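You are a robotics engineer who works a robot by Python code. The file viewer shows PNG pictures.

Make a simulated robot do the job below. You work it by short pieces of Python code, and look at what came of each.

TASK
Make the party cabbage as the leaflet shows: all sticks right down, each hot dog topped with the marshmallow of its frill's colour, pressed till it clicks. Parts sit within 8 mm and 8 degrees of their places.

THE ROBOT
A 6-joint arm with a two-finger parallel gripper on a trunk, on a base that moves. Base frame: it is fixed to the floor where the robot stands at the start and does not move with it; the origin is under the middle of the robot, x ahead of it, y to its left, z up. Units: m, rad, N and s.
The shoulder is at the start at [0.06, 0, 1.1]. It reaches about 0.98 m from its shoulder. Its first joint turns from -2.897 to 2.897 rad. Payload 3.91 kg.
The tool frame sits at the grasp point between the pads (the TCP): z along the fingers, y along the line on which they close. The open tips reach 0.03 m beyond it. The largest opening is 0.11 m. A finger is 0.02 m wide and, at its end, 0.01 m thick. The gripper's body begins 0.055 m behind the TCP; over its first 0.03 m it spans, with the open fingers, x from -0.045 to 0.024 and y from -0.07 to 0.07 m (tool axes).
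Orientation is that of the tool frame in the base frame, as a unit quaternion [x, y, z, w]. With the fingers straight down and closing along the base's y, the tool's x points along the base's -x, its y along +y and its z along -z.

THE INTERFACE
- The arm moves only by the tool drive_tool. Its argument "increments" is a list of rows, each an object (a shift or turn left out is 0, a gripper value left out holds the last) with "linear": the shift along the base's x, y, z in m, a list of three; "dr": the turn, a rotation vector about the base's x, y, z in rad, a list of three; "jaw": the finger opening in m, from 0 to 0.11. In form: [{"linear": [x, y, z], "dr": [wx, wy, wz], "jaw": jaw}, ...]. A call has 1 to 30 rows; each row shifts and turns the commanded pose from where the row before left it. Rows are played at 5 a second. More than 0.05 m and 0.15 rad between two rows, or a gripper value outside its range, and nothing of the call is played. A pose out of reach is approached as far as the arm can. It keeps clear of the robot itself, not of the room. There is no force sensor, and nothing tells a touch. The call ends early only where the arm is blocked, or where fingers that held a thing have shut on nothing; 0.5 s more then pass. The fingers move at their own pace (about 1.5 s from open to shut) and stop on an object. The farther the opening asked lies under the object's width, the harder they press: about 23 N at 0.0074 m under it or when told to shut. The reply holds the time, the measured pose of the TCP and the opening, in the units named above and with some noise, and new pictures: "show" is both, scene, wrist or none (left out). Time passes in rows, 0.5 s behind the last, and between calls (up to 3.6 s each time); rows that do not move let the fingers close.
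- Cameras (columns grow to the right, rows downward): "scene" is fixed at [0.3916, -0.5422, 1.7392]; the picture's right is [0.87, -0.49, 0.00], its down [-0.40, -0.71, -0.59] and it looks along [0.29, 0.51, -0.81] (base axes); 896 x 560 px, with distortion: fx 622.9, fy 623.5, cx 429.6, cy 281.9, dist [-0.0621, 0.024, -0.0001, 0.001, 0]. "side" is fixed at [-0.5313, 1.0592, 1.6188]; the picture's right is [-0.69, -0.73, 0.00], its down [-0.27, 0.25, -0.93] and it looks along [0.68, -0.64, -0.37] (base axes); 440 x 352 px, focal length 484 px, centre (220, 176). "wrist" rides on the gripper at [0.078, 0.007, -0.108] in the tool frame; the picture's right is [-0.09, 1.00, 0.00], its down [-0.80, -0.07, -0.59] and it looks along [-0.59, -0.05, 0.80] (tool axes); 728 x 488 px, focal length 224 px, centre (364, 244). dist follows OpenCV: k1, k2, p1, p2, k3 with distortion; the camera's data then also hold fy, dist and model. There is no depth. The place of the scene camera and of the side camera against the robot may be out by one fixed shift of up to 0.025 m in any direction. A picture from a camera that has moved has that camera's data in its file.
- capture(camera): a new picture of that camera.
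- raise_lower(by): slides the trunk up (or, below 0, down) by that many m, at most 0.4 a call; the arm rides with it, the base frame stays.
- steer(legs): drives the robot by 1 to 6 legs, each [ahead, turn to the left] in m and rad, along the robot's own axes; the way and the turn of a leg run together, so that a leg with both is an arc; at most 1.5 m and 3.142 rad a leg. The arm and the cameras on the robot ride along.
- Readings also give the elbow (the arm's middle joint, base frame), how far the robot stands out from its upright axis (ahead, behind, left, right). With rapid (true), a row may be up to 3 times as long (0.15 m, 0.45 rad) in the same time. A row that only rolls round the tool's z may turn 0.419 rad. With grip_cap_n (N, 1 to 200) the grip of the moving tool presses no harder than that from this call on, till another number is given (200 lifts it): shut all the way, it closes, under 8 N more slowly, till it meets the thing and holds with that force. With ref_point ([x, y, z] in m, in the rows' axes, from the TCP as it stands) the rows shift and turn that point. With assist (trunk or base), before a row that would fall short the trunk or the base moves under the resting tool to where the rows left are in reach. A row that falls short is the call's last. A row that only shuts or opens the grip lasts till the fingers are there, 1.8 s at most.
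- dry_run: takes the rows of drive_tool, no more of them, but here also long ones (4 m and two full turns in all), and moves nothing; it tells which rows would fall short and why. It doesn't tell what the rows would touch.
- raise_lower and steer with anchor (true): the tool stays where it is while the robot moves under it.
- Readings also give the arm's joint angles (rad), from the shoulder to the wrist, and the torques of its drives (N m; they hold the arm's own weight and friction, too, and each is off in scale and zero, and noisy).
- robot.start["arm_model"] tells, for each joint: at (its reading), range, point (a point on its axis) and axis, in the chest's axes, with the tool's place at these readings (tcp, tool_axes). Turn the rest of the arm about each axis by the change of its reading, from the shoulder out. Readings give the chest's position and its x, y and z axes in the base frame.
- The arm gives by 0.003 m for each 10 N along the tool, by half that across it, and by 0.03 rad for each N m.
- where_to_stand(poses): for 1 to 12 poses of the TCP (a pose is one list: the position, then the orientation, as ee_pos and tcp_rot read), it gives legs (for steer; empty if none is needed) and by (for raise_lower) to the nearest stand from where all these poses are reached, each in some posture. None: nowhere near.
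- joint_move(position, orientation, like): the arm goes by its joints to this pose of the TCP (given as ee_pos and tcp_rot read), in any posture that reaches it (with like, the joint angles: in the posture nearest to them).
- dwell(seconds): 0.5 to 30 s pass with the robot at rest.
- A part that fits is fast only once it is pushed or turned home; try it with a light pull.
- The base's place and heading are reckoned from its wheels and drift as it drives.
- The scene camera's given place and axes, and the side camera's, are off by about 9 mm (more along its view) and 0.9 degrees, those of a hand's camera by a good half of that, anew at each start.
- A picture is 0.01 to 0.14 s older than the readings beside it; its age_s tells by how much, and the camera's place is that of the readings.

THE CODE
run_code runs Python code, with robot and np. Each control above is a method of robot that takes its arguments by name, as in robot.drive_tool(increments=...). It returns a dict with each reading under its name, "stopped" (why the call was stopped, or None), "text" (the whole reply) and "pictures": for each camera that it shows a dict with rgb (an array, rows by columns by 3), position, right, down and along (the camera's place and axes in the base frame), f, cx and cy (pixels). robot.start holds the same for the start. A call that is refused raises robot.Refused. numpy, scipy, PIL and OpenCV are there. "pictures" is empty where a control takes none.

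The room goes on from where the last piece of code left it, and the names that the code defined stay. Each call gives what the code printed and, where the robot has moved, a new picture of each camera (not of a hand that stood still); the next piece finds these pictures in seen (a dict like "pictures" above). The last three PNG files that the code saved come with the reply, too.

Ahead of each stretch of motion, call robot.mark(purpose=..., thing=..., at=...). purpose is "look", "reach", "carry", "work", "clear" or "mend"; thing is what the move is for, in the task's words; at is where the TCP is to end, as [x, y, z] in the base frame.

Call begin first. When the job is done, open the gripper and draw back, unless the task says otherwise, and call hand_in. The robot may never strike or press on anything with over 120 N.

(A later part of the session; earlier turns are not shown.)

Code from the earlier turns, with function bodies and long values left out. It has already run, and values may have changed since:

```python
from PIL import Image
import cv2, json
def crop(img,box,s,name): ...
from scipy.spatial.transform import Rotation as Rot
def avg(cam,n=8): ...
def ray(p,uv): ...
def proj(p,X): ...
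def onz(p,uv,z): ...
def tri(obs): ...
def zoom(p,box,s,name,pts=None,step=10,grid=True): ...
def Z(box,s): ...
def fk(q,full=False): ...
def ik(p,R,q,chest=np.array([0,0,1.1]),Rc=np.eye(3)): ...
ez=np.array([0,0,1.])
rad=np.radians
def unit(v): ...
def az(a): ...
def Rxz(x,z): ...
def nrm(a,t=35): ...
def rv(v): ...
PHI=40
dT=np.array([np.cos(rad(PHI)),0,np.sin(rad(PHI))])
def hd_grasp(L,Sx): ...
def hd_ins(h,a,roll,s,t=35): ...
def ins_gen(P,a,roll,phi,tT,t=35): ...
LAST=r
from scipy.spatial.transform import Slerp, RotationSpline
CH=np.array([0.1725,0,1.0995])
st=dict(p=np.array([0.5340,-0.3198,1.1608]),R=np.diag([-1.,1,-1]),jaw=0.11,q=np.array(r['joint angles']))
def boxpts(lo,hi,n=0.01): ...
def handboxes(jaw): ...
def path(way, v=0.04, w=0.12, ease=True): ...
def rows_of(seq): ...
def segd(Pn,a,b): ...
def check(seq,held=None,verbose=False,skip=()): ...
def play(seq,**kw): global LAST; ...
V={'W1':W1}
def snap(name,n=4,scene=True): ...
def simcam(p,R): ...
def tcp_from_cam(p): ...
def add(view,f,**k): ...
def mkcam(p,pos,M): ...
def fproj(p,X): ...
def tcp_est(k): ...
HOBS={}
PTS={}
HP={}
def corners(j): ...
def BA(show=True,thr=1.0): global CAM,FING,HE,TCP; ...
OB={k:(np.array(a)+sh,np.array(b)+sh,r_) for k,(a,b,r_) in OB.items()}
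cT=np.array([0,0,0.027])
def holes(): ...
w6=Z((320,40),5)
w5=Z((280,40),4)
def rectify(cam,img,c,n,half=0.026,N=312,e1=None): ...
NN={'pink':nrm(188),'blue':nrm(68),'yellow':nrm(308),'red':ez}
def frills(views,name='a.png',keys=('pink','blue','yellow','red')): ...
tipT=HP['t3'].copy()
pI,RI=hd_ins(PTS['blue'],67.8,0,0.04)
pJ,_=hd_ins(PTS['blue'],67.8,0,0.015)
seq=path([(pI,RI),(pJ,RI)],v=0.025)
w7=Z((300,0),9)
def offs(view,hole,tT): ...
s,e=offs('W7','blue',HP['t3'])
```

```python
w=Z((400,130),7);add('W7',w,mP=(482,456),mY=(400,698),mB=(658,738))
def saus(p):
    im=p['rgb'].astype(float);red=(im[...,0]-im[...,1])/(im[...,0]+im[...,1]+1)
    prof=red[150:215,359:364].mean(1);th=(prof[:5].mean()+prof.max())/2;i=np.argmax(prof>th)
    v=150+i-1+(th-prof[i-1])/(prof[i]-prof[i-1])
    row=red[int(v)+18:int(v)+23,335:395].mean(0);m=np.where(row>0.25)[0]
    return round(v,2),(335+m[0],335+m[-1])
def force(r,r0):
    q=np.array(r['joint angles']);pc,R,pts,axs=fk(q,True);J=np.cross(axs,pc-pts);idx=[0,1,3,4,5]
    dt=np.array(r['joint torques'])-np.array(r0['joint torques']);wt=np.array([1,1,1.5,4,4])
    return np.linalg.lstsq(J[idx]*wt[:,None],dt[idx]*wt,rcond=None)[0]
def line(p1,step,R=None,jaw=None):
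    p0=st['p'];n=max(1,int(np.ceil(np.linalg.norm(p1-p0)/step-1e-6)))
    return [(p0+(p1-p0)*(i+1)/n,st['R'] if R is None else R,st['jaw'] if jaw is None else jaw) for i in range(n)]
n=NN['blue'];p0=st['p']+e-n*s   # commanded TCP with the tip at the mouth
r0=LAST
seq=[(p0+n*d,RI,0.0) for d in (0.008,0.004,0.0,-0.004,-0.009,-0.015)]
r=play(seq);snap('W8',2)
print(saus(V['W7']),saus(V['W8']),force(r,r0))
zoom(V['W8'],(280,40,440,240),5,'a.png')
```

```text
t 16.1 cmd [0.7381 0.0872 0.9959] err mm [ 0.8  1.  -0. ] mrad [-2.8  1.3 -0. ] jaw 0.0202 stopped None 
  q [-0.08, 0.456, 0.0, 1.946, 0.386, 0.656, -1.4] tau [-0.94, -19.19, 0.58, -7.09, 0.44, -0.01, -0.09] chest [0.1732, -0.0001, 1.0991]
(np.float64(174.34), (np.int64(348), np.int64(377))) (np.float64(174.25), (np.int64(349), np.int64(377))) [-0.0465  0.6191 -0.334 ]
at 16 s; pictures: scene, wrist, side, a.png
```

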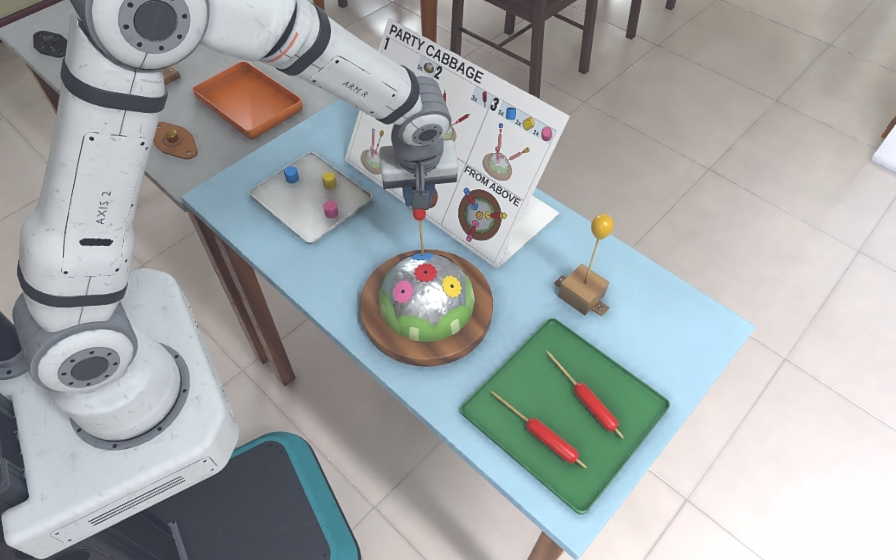

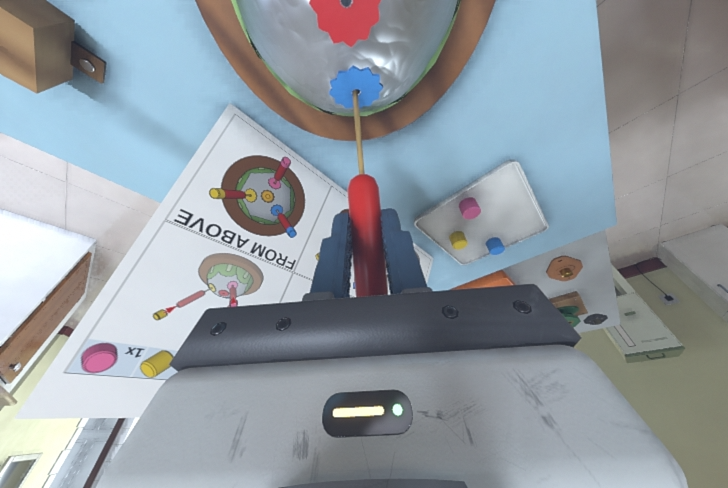

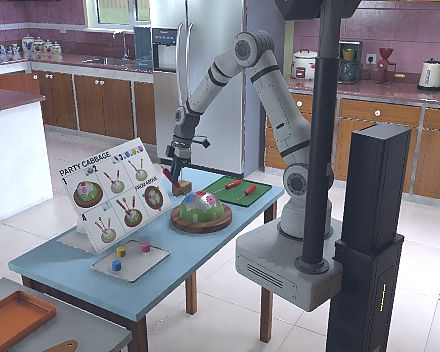

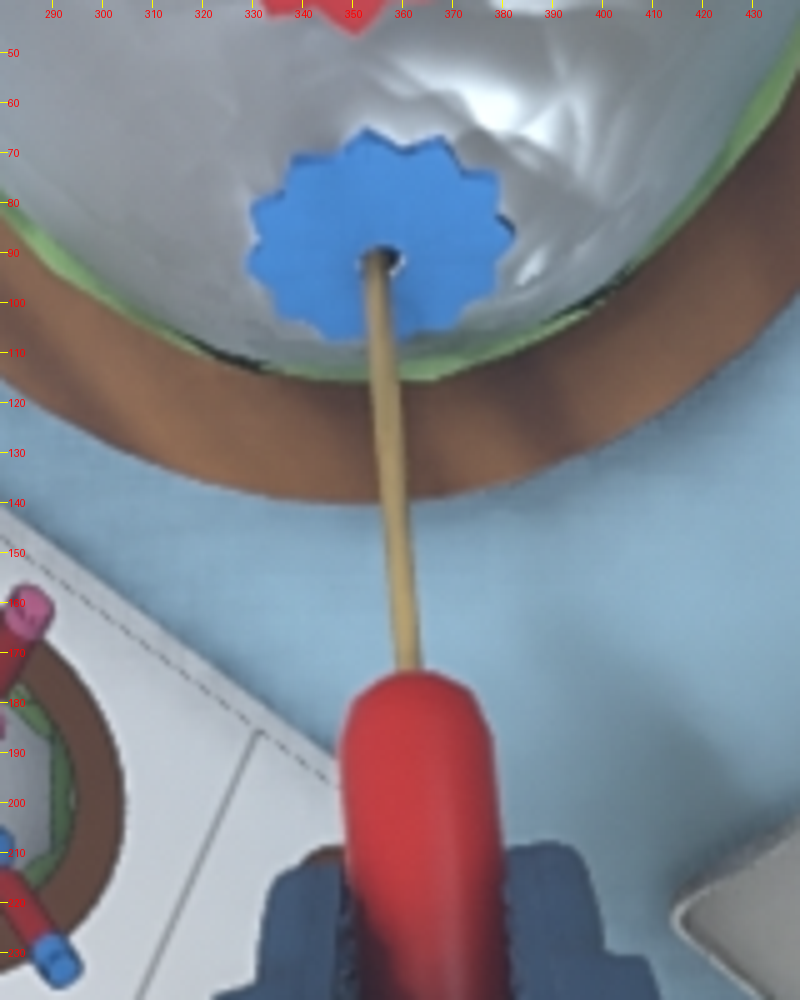

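```python
add('W8',Z((280,40),5),blue=(382,262))
p0=p0+RI[:,1]*0.0005
robot.mark(purpose='work',thing='hot dog',at=[float(x) for x in p0-n*0.05])
r0=LAST;v0=saus(V['W8'])[0]
for d in (0.038,0.043,0.048,0.053):
    r=play(line(p0-n*d,0.006),show='wrist');F=force(r,r0);sv=saus(r['pictures']['wrist'])
    print('depth',d,'F',F.round(1),'axial',(F@-n).round(1),sv,'cam depth',((p0-tcp_from_cam(r['pictures']['wrist'])[0])@n).round(4))
    if np.linalg.norm(F)>6 or abs(sv[0]-v0)>1.5: break
snap('W9',2)
zoom(V['W9'],(280,40,440,240),5,'a.png')
```

```text
t 17.4 cmd [0.7327 0.0752 0.9771] err mm [-0.8  1.  -0. ] mrad [ 1.  -0.9 -0.1] jaw 0.0202 stopped None 
  q [-0.054, 0.475, 0.0, 1.981, 0.421, 0.614, -1.466] tau [-1.37, -19.01, 0.59, -7.25, 0.22, 0.0, 0.03] chest [0.1733, 0.0, 1.099]
depth 0.038 F [-0.  -0.3 -0.2] axial 0.3 (np.float64(174.48), (np.int64(349), np.int64(377))) cam depth 0.0379
t 17.9 cmd [0.7316 0.0725 0.973 ] err mm [-0.2  0.2  0.1] mrad [-2.8  1.3 -0. ] jaw 0.0202 stopped None 
  q [-0.051, 0.48, 0.0, 1.984, 0.421, 0.606, -1.471] tau [-1.7, -19.28, 0.59, -6.83, 0.34, 0.05, 0.1] chest [0.1733, -0.0002, 1.0991]
depth 0.043 F [-0.4  0.4 -0.1] axial -0.1 (np.float64(174.49), (np.int64(349), np.int64(377))) cam depth 0.042
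t 18.4 cmd [0.7305 0.0699 0.9689] err mm [0.4 1.8 1.1] mrad [ 0.   1.2 -2.7] jaw 0.0202 stopped None 
  q [-0.044, 0.485, 0.0, 1.986, 0.429, 0.602, -1.485] tau [0.12, -17.57, 0.69, -5.23, -0.15, -0.35, -0.1] chest [0.173, 0.0008, 1.0992]
depth 0.048 F [-0.1 -3.4 -4.5] axial 5.5 (np.float64(174.54), (np.int64(349), np.int64(377))) cam depth 0.0471
t 19.0 cmd [0.7294 0.0672 0.9648] err mm [1.9 1.6 6.7] mrad [12.3 -2.9 -1.5] jaw 0.0202 stopped None 
  q [-0.037, 0.485, 0.0, 1.991, 0.454, 0.6, -1.513] tau [3.91, -11.03, 0.66, -1.78, -1.7, -0.22, -0.17] chest [0.1725, 0.0013, 1.0993]
depth 0.053 F [ -2.6 -12.  -15.2] axial 19.4 (np.float64(174.53), (np.int64(349), np.int64(377))) cam depth 0.0459
at 19 s; pictures: scene, wrist, side, a.png
```

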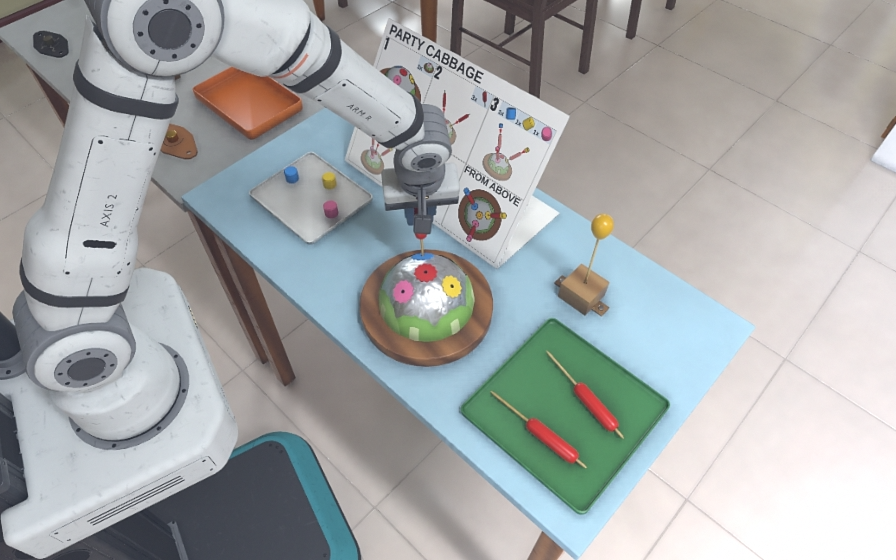

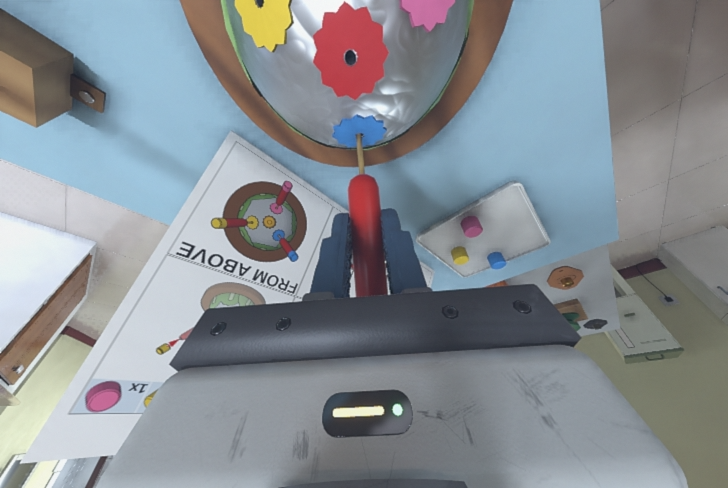

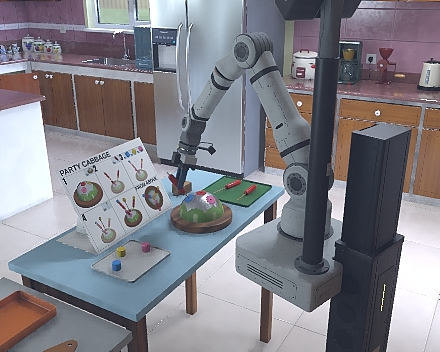

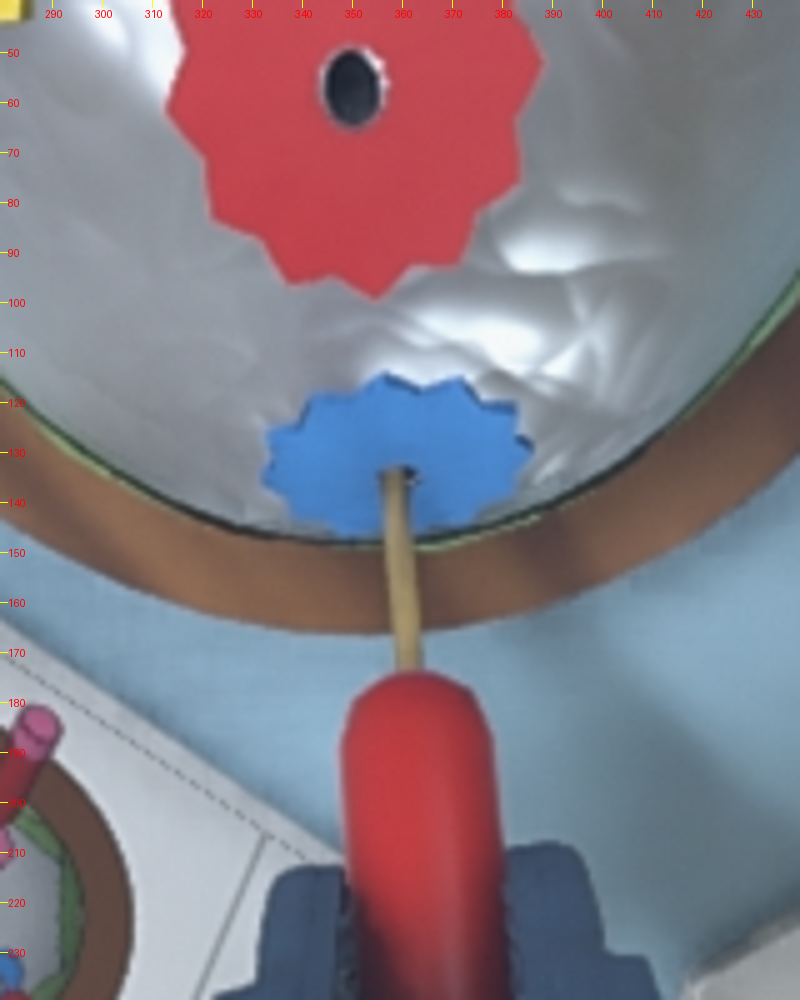

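```python
add('W9',Z((280,40),5),blue=(399,477),red=(354,86))
r=play(line(p0-n*0.044,0.004),show='wrist');F=force(r,r0)
print('F',F.round(1),'axial',(F@-n).round(1),saus(r['pictures']['wrist']),'cam depth',((p0-tcp_from_cam(r['pictures']['wrist'])[0])@n).round(4))
zoom(r['pictures']['wrist'],(280,40,440,240),5,'a.png')
```

```text
t 19.9 cmd [0.7314 0.072  0.9722] err mm [-0.6  0.  -1.6] mrad [-1.7 -0.3 -0.2] jaw 0.0202 stopped None 
  q [-0.047, 0.483, 0.0, 1.988, 0.428, 0.602, -1.482] tau [-1.48, -20.02, 0.89, -6.88, 0.44, -0.02, -0.07] chest [0.1733, 0.0006, 1.0989]
F [-0.4  0.3  0.9] axial -0.8 (np.float64(174.49), (np.int64(349), np.int64(377))) cam depth 0.0449
at 20 s; pictures: scene, wrist, side, a.png
```

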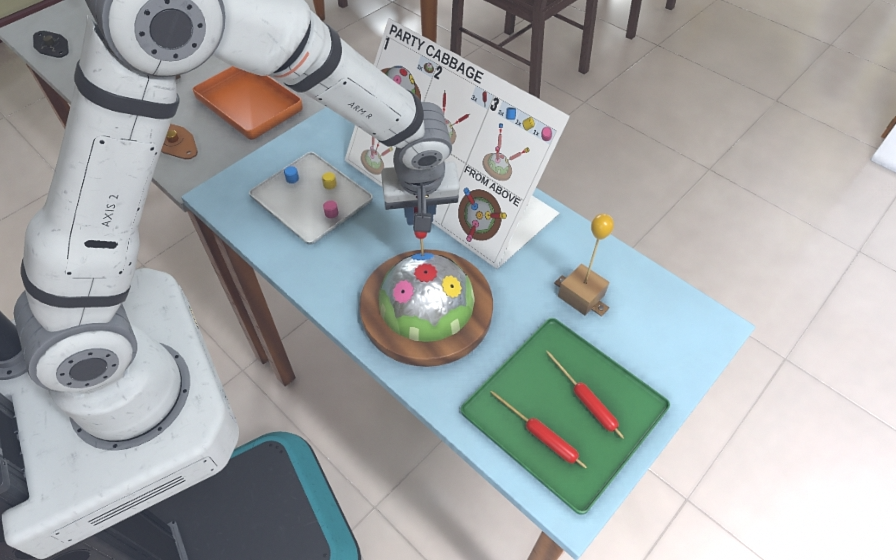

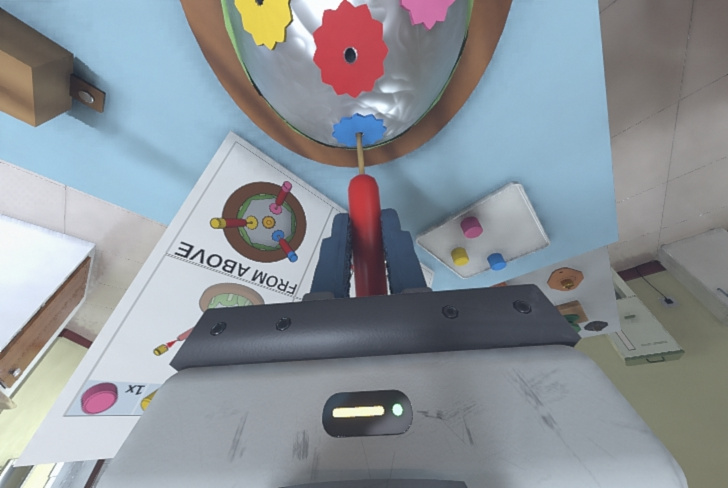

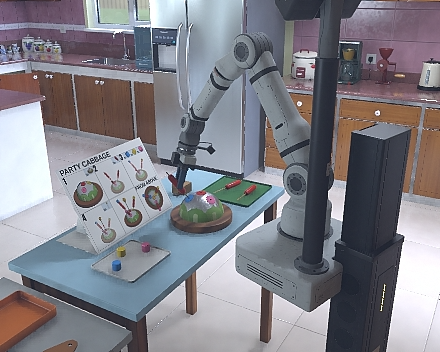

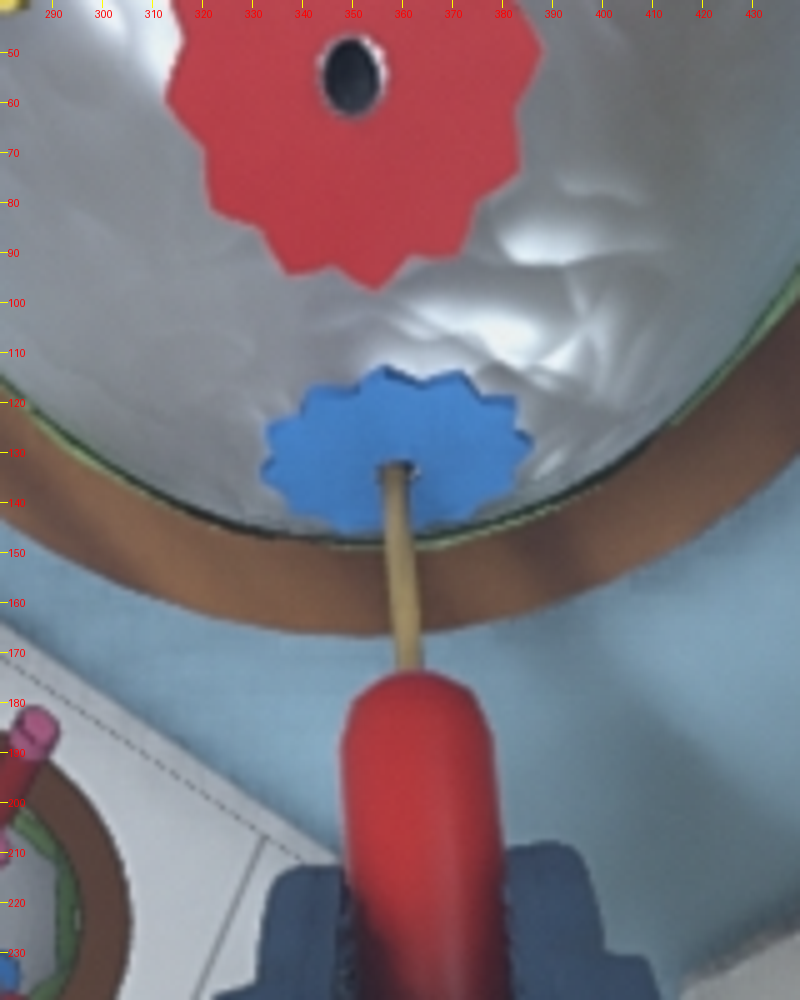

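```python
OB['hdblue']=(PTS['blue']+NN['blue']*.035,PTS['blue']+NN['blue']*.13,.012)
tipN=cT+0.11*dT
def hd_grasp2(L,Sx):
    d=L-Sx; d[2]=0; d=unit(d); R=Rxz(d*np.cos(rad(PHI))+ez*np.sin(rad(PHI)),d*np.sin(rad(PHI))-ez*np.cos(rad(PHI)))
    return L-R@tipN,R
play([(p0-n*0.047,RI,0.0)])
pr=st['p']-RI[:,2]*0.06+RI[:,0]*0.02
robot.mark(purpose='clear',thing='hot dog',at=[float(x) for x in pr])
sq=[(st['p'],RI,0.045)]+[(p,R,0.045) for p,R,j in path([(pr,RI)],v=0.03,ease=False)]
play(sq)
pg,Rg=hd_grasp2(PTS['h1L'],PTS['h1S']);print(PTS['h1L'],pg)
sl=Slerp([0,1],Rot.from_matrix([RI,Rg]))
seq=path([(np.array([0.70,-0.12,1.04]),sl(0.35).as_matrix()),(pg+ez*0.08,sl(0.93).as_matrix()),(pg+ez*0.04,Rg)])
check(seq);print(robot.dry_run(increments=rows_of(seq))['text'])
snap('W10')
```

```text
t 20.4 cmd [0.7307 0.0704 0.9697] err mm [0.8 0.4 1.3] mrad [-0.6 -2.  -0.3] jaw 0.0202 stopped None 
  q [-0.045, 0.483, 0.0, 1.99, 0.431, 0.599, -1.489] tau [-0.28, -19.27, 0.79, -6.19, 0.15, 0.16, -0.07] chest [0.1732, 0.0006, 1.0991]
t 22.1 cmd [0.7176 0.0381 1.0225] err mm [-0.2 -0.   0.6] mrad [-0.6 -2.  -0.3] jaw 0.0453 stopped None 
  q [0.024, 0.367, 0.0, 2.004, 0.382, 0.712, -1.492] tau [-1.7, -17.7, 0.77, -7.6, 0.18, 0.09, 0.02] chest [0.1734, 0.0006, 1.099]
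[ 0.709  -0.1945  0.8149] [ 0.7473 -0.3159  0.8356]
n 23 qend [0.67 1.18 0.   1.   0.37 1.56 0.47] max dq [0.05 0.06 0.   0.08 0.03 0.06 0.1 ]
{'hdblue': (0.049, 'fL', 0), 'table': (0.049, 'fL', 22)}
every row is in reach
at 22 s; pictures: scene, wrist, side
```

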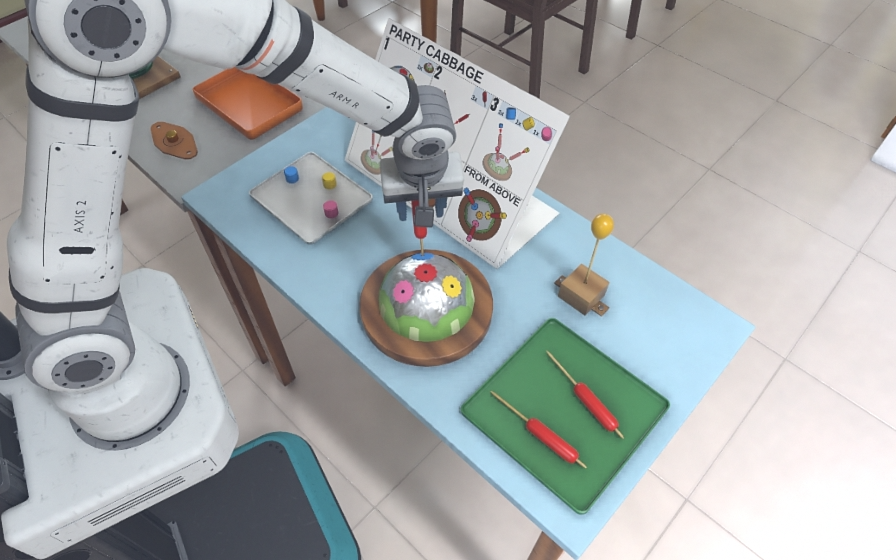

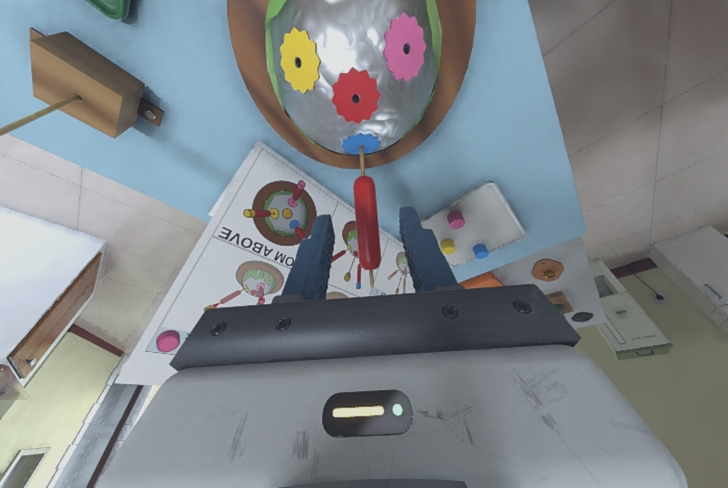

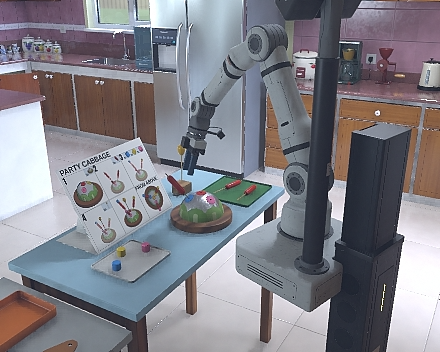

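```python
pg[2]=0.8344
robot.mark(purpose='reach',thing='hot dog',at=[float(x) for x in pg])
seq=path([(np.array([0.70,-0.12,1.04]),sl(0.35).as_matrix()),(pg+ez*0.08,sl(0.93).as_matrix()),(pg+ez*0.035,Rg)])
play(seq);snap('W11')
zoom(V['W10'],(260,0,530,300),4,'a.png',step=20)
zoom(V['W11'],(240,0,560,300),4,'b.png',step=20)
zoom(V['sW11'],(385,160,465,300),8,'c.png')
def camof(k):
    p,R=tcp_est(k);c=mkcam(V[k],p+R@HE[0],R@HE[1]);c['cx']+=FING[2];c['cy']+=FING[3];return c
print({k:fproj(camof('W11'),PTS[k]).round(1) for k in('h1L','h1a','h2L')})
```

```text
t 27.0 cmd [ 0.7473 -0.3159  0.8694] err mm [-1.  -0.3  1. ] mrad [-0.6  4.7 -3.1] jaw 0.0453 stopped None 
  q [0.674, 1.194, 0.0, 1.0, 0.365, 1.559, 0.475] tau [-1.1, -30.24, 0.6, -7.1, 0.37, 0.64, -0.04] chest [0.1733, 0.0004, 1.0991]
{'h1L': array([357.3, 104.2]), 'h1a': array([364.9, 187.9]), 'h2L': array([499.7, 110.1])}
at 27 s; pictures: scene, wrist, side, a.png, b.png, c.png
```

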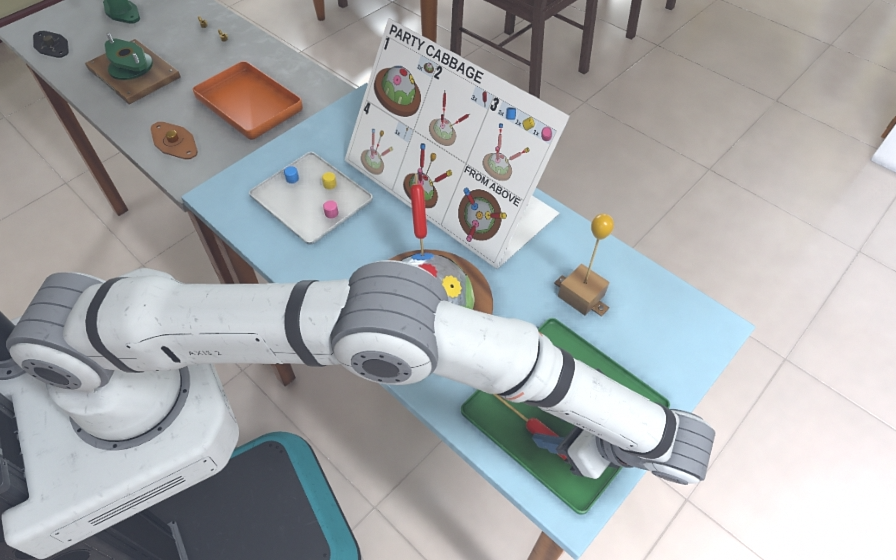

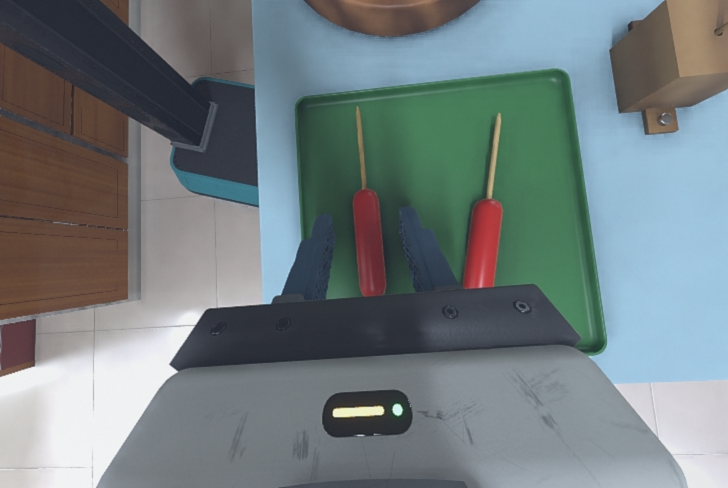

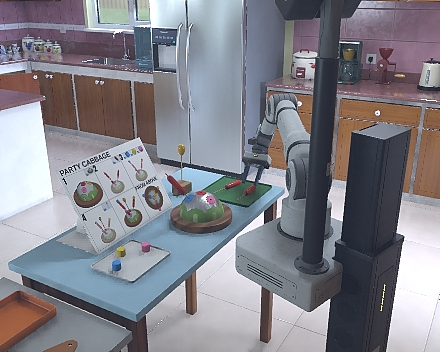

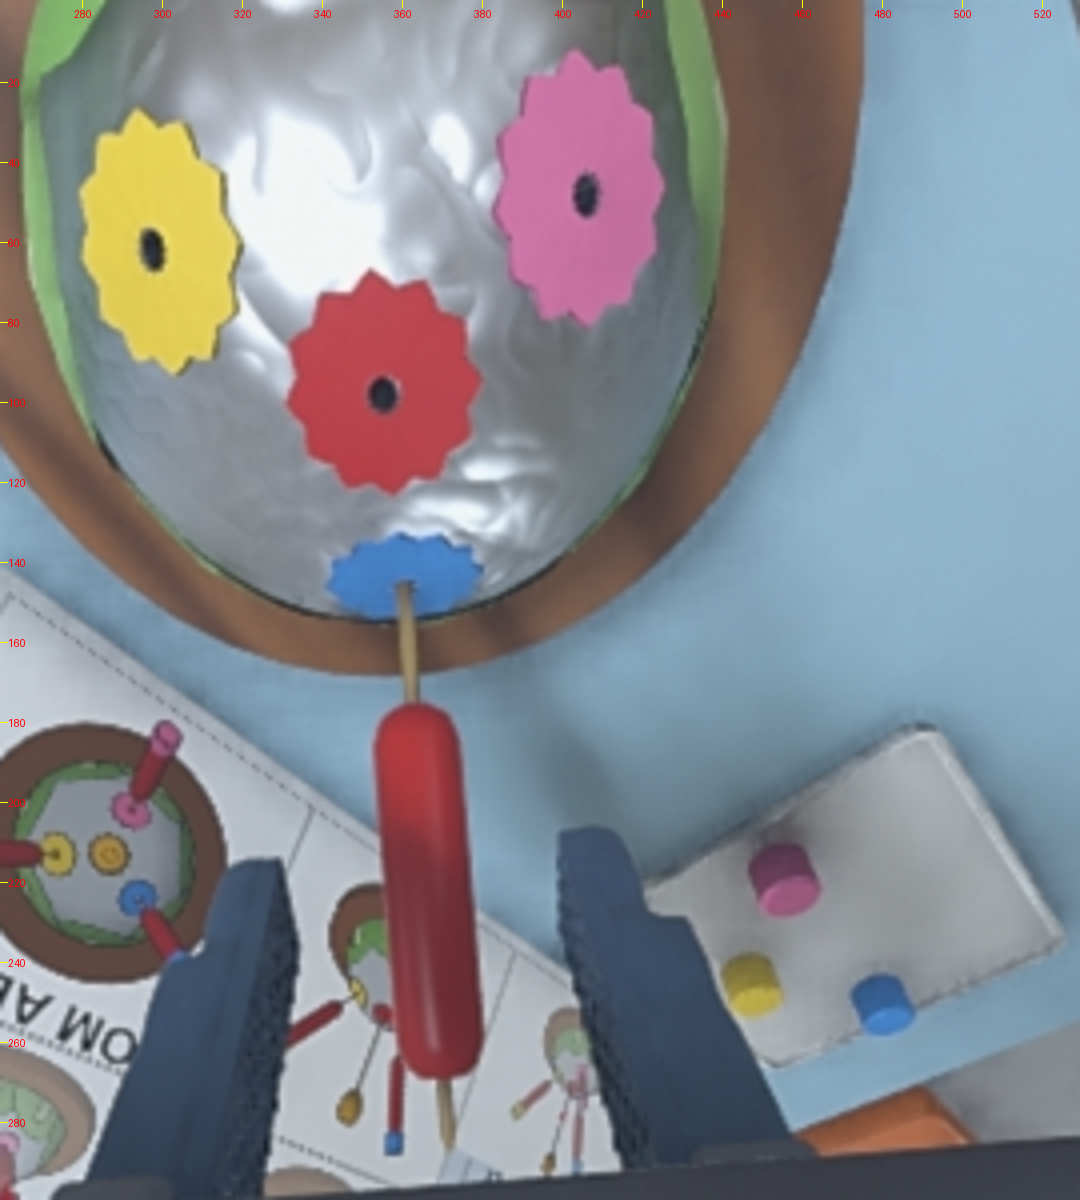

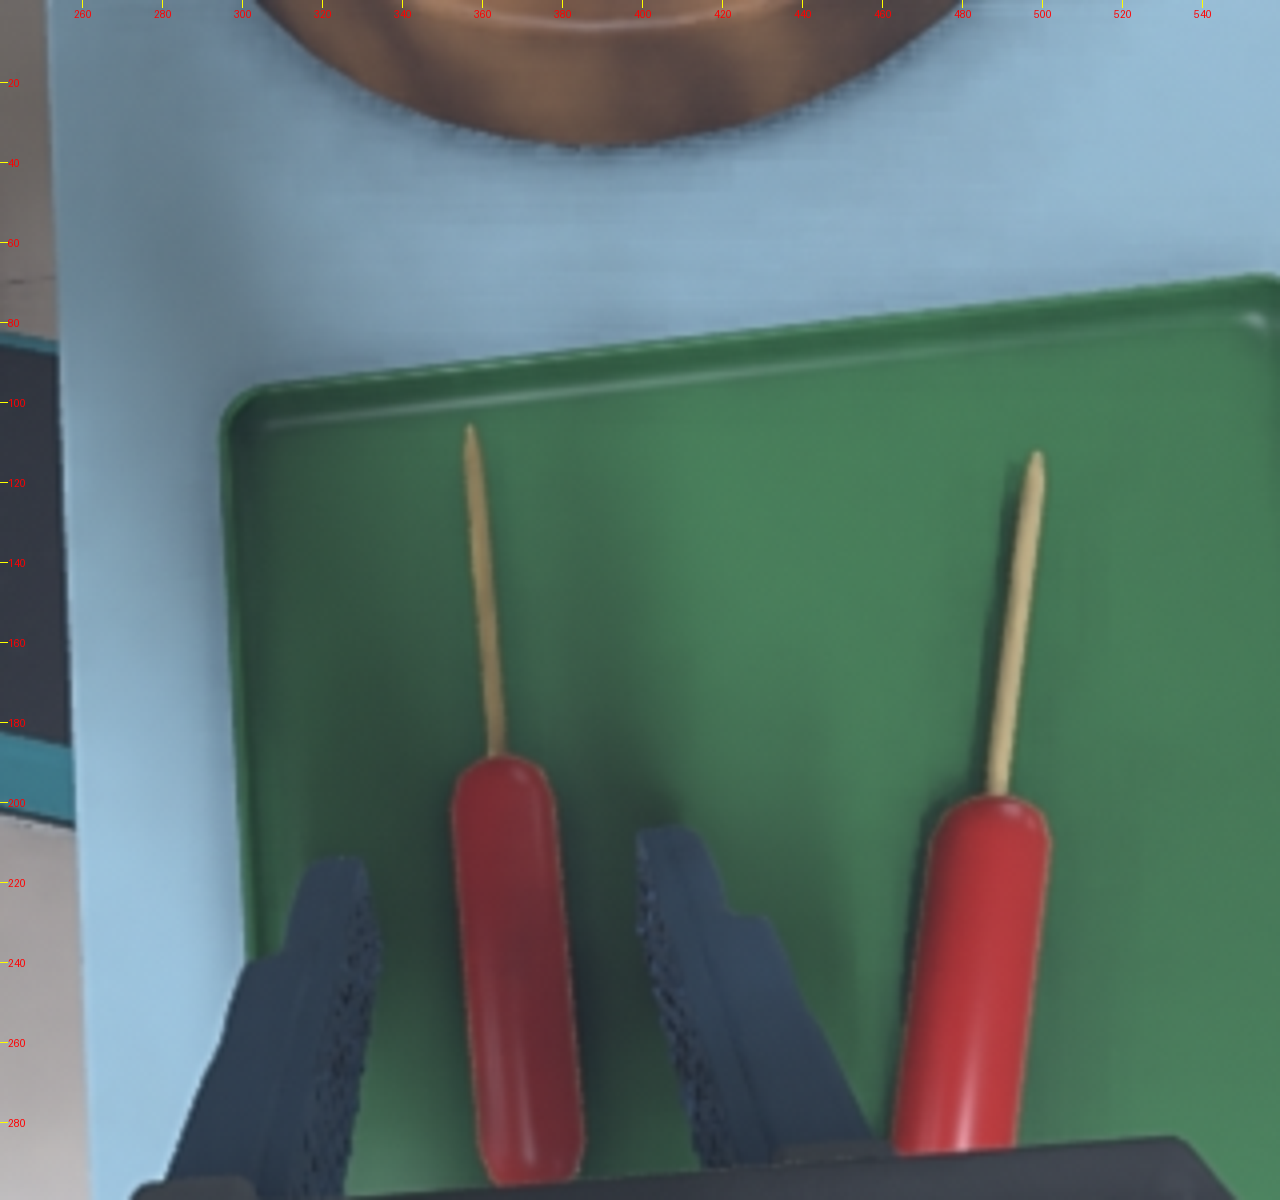

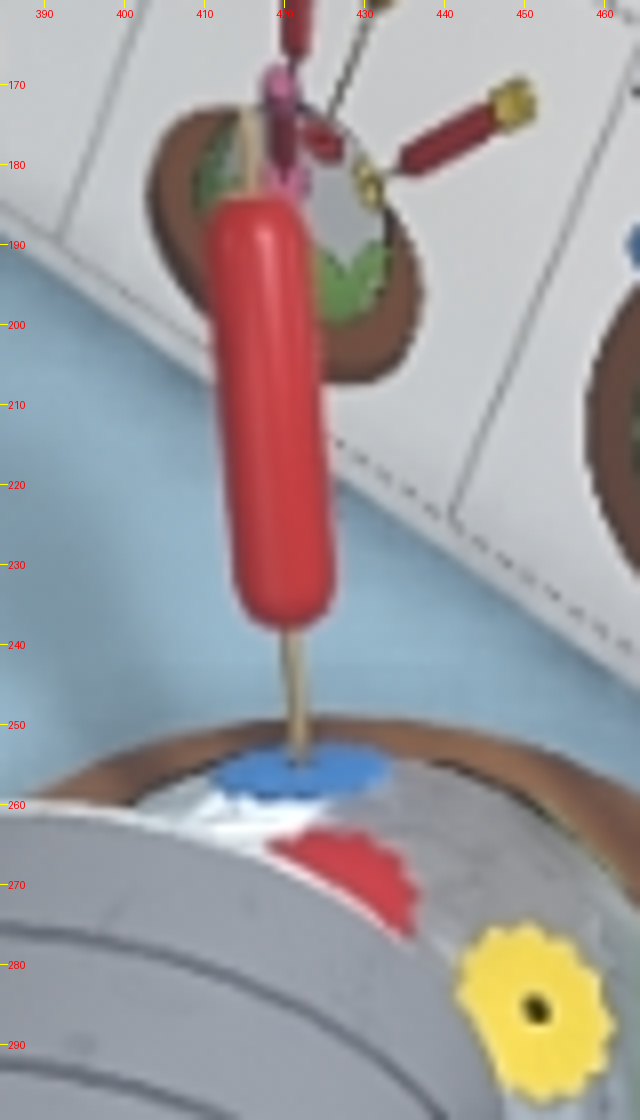

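```python
w=Z((260,0),4);add('W10',w,yellow=(152,250),pink=(585,194),red=(383,394),blue=(405,588),mP=(788,895),mY=(753,1001),mB=(888,1018),bS=(450,1153),ba=(412,704),bb=(443,1078))
add('SC',Z((385,160),8),bS=(248,104),ba=(291,628),bb=(253,198))
add('W11',Z((240,0),4),h1L=(470,423),h1a=(497,756),h2L=(1038,450),h2a=(997,796))
seq=path([(pg,Rg,0.034)],v=0.015)+[(pg,Rg,0.0)]
play(seq);snap('W12');print(saus(V['W12']))
BA(['red','pink','blue','yellow','bS','ba','bb','h1L','h2L','h2S','t3','mP','mY','mB'])
holes();u=unit(PTS['bS']-PTS['blue']);print('blue dog tilt',np.degrees(np.arccos(u[2])),'az',np.degrees(np.arctan2(u[1],u[0])),np.linalg.norm(PTS['bS']-PTS['blue']))
tipT=HP['t3'].copy()
pI,RI=hd_ins(PTS['pink'],187.8,-35,0.05);pJ,_=hd_ins(PTS['pink'],187.8,-35,0.015)
sl=Slerp([0,1],Rot.from_matrix([Rg,RI]))
way=[(pg+ez*0.05,Rg),(np.array([0.655,-0.22,1.01]),sl(0.45).as_matrix()),(pI,RI),(pJ,RI)]
seq=path(way);check(seq,(tipT,tipT-dT*.183,.003));print(robot.dry_run(increments=rows_of(seq))['text'])
```

```text
t 29.1 cmd [ 0.7473 -0.3159  0.8344] err mm [-0.3  0.9  0.4] mrad [ 0.7  5.3 -0.1] jaw 0.0203 stopped None 
  q [0.672, 1.255, 0.0, 0.97, 0.365, 1.531, 0.464] tau [-1.33, -30.34, 0.68, -7.11, 0.44, 0.78, -0.01] chest [0.1734, 0.0005, 1.0991]
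(np.float64(174.46), (np.int64(348), np.int64(377)))
rms 0.38 he [  2.6  -2.2   3.1 -13.4   1.7  10. ] +- [0.5 0.3 0.7 1.6 1.8 1.4] 
sc [ 24.1   6.6 -32.2   8.8   4.9  -2.7] sd [ 8.  -1.5 -8.9 -0.3  1.   0.5] fing [ 0.0001 -0.0013 -0.4345 -0.4034]
[('h1b', 'SC', [1.1, 0.3]), ('fing0', 'W2', [0.7, 1.5]), ('fing0', 'W2', [-0.5, 2.6]), ('fing0', 'W3', [1.0, -0.3]), ('fing0', 'W3', [1.5, -2.3]), ('fing0', 'W3', [-1.2, -0.7]), ('fing0', 'W4', [1.2, 0.4]), ('fing0', 'W4', [-1.1, 0.2])]
red [ 0.7016 -0.0002  0.9076] [0.4 0.5 1. ]
pink [ 0.6562 -0.0065  0.8931] [0.4 0.5 1. ]
blue [0.7193 0.0429 0.893 ] [0.4 0.6 1. ]
yellow [ 0.7299 -0.0365  0.893 ] [0.4 0.5 1. ]
mB [0.6181 0.4154 0.8271] [0.9 1.7 1.2]
mY [0.6791 0.3612 0.8272] [0.8 1.5 1.3]
mP [0.6489 0.2868 0.8272] [0.7 1.3 1.2]
h1L [ 0.7088 -0.1946  0.8146] [0.4 0.5 0.9]
h2L [ 0.828  -0.1786  0.8144] [0.5 0.5 0.9]
h2S [ 0.8405 -0.3613  0.8145] [0.5 0.6 0.9]
bS [0.7515 0.1189 1.0026] [1.4 2.8 2.1]
ba [0.7261 0.0579 0.9171] [ 3.8  7.8 11.9]
bb [0.7459 0.1058 0.9905] [2.4 5.1 4.1]
t3 [0.0845 0.0004 0.0959] [0.4 0.3 1.1]
{'W8': [0.2, -0.5, -0.1, -0.3, -0.2, 0.1], 'W9': [-0.2, 0.1, -0.1, 0.0, 0.1, -0.1], 'W10': [-0.3, -0.3, 0.1, 0.9, 0.6, -0.3], 'W11': [0.2, 0.3, 0.2, 0.3, -0.3, 0.3]}
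pink [ 0.6562 -0.0065  0.8931] r 0.0459 az 187.8 dz -0.0144 tilt if on sphere 35.0
blue [0.7193 0.0429 0.893 ] r 0.0466 az 67.7 dz -0.0146 tilt if on sphere 34.9
yellow [ 0.7299 -0.0365  0.893 ] r 0.046 az 308.0 dz -0.0146 tilt if on sphere 35.2
[ 0.0002  0.0002 -0.0146]
blue dog tilt 36.97014874921204 az 67.03075793837237 0.1372792946417289
n 23 qend [0.27 0.31 0.   2.17 0.41 1.03 2.91] max dq [0.04 0.07 0.   0.1  0.01 0.04 0.15]
{'cabbage': (0.009, 'held', 22), 'table': (0.025, 'fL', 0)}
every row is in reach
at 29 s; pictures: scene, wrist, side
```

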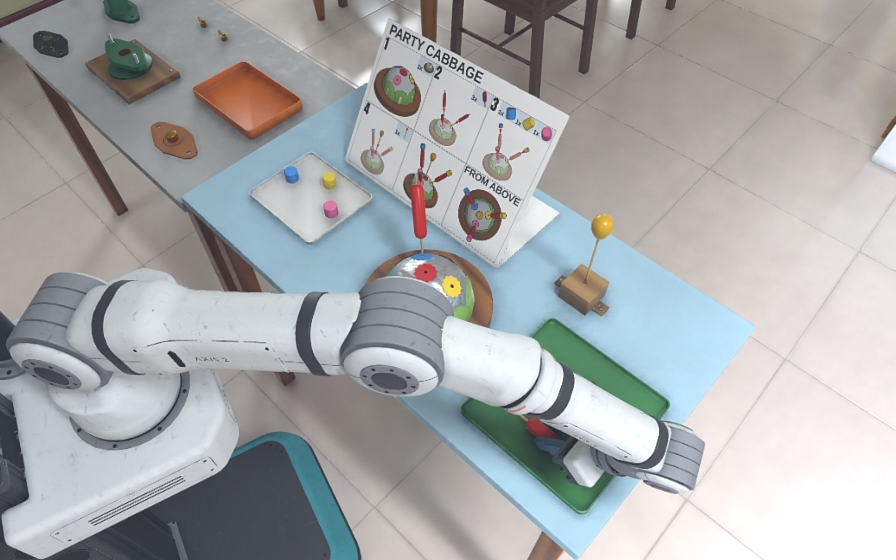

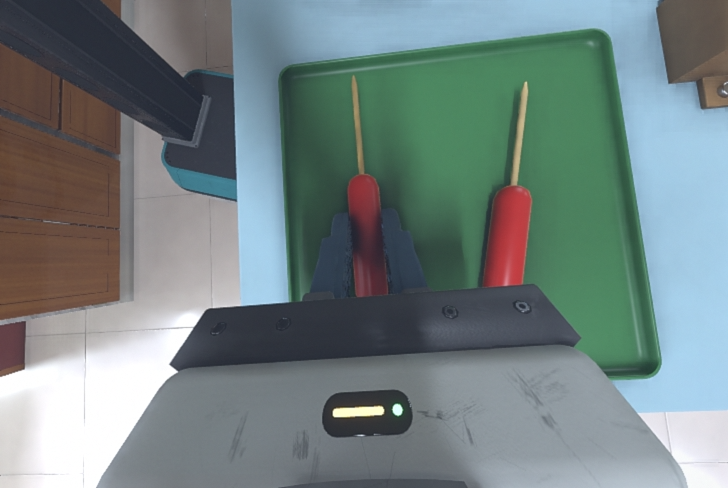

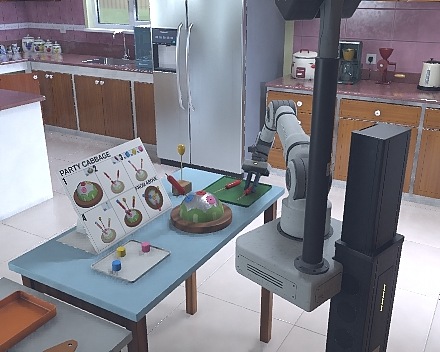

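```python
pF,_=hd_ins(PTS['pink'],187.8,-35,-0.05)
print(ik(pF,RI,[0.27,.31,0,2.17,.41,1.03,2.91],chest=CH))
print([round(np.linalg.norm(p+R@tipT-(PTS['red']-ez*.08))-.08,3) for p,R,j in seq])
robot.mark(purpose='carry',thing='hot dog',at=[float(x) for x in pF])
play(seq);snap('W13')
zoom(V['W13'],(300,0,410,110),9,'a.png')
zoom(V['sW13'],(350,240,450,340),9,'b.png')
zoom(V['dW13'],(150,150,260,220),11,'c.png')
```

```text
(array([0.239 , 0.4779, 0.    , 2.093 , 0.4543, 0.9447, 2.8885]), np.float64(6.944126849690654e-09))
[np.float64(0.115), np.float64(0.118), np.float64(0.12), np.float64(0.12), np.float64(0.118), np.float64(0.114), np.float64(0.11), np.float64(0.105), np.float64(0.1), np.float64(0.095), np.float64(0.09), np.float64(0.083), np.float64(0.075), np.float64(0.067), np.float64(0.06), np.float64(0.055), np.float64(0.052), np.float64(0.05), np.float64(0.05), np.float64(0.05), np.float64(0.05), np.float64(0.032), np.float64(0.015)]
t 34.2 cmd [ 0.5902 -0.0263  1.018 ] err mm [-1.9 -1.4  0.6] mrad [ 5.1 -5.  -0. ] jaw 0.0203 stopped None 
  q [0.276, 0.305, 0.0, 2.173, 0.417, 1.037, 2.904] tau [-0.74, -15.95, 0.67, -6.07, 0.45, 0.48, -0.07] chest [0.1732, 0.0005, 1.0991]
at 34 s; pictures: scene, wrist, side, a.png, b.png, c.png
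```

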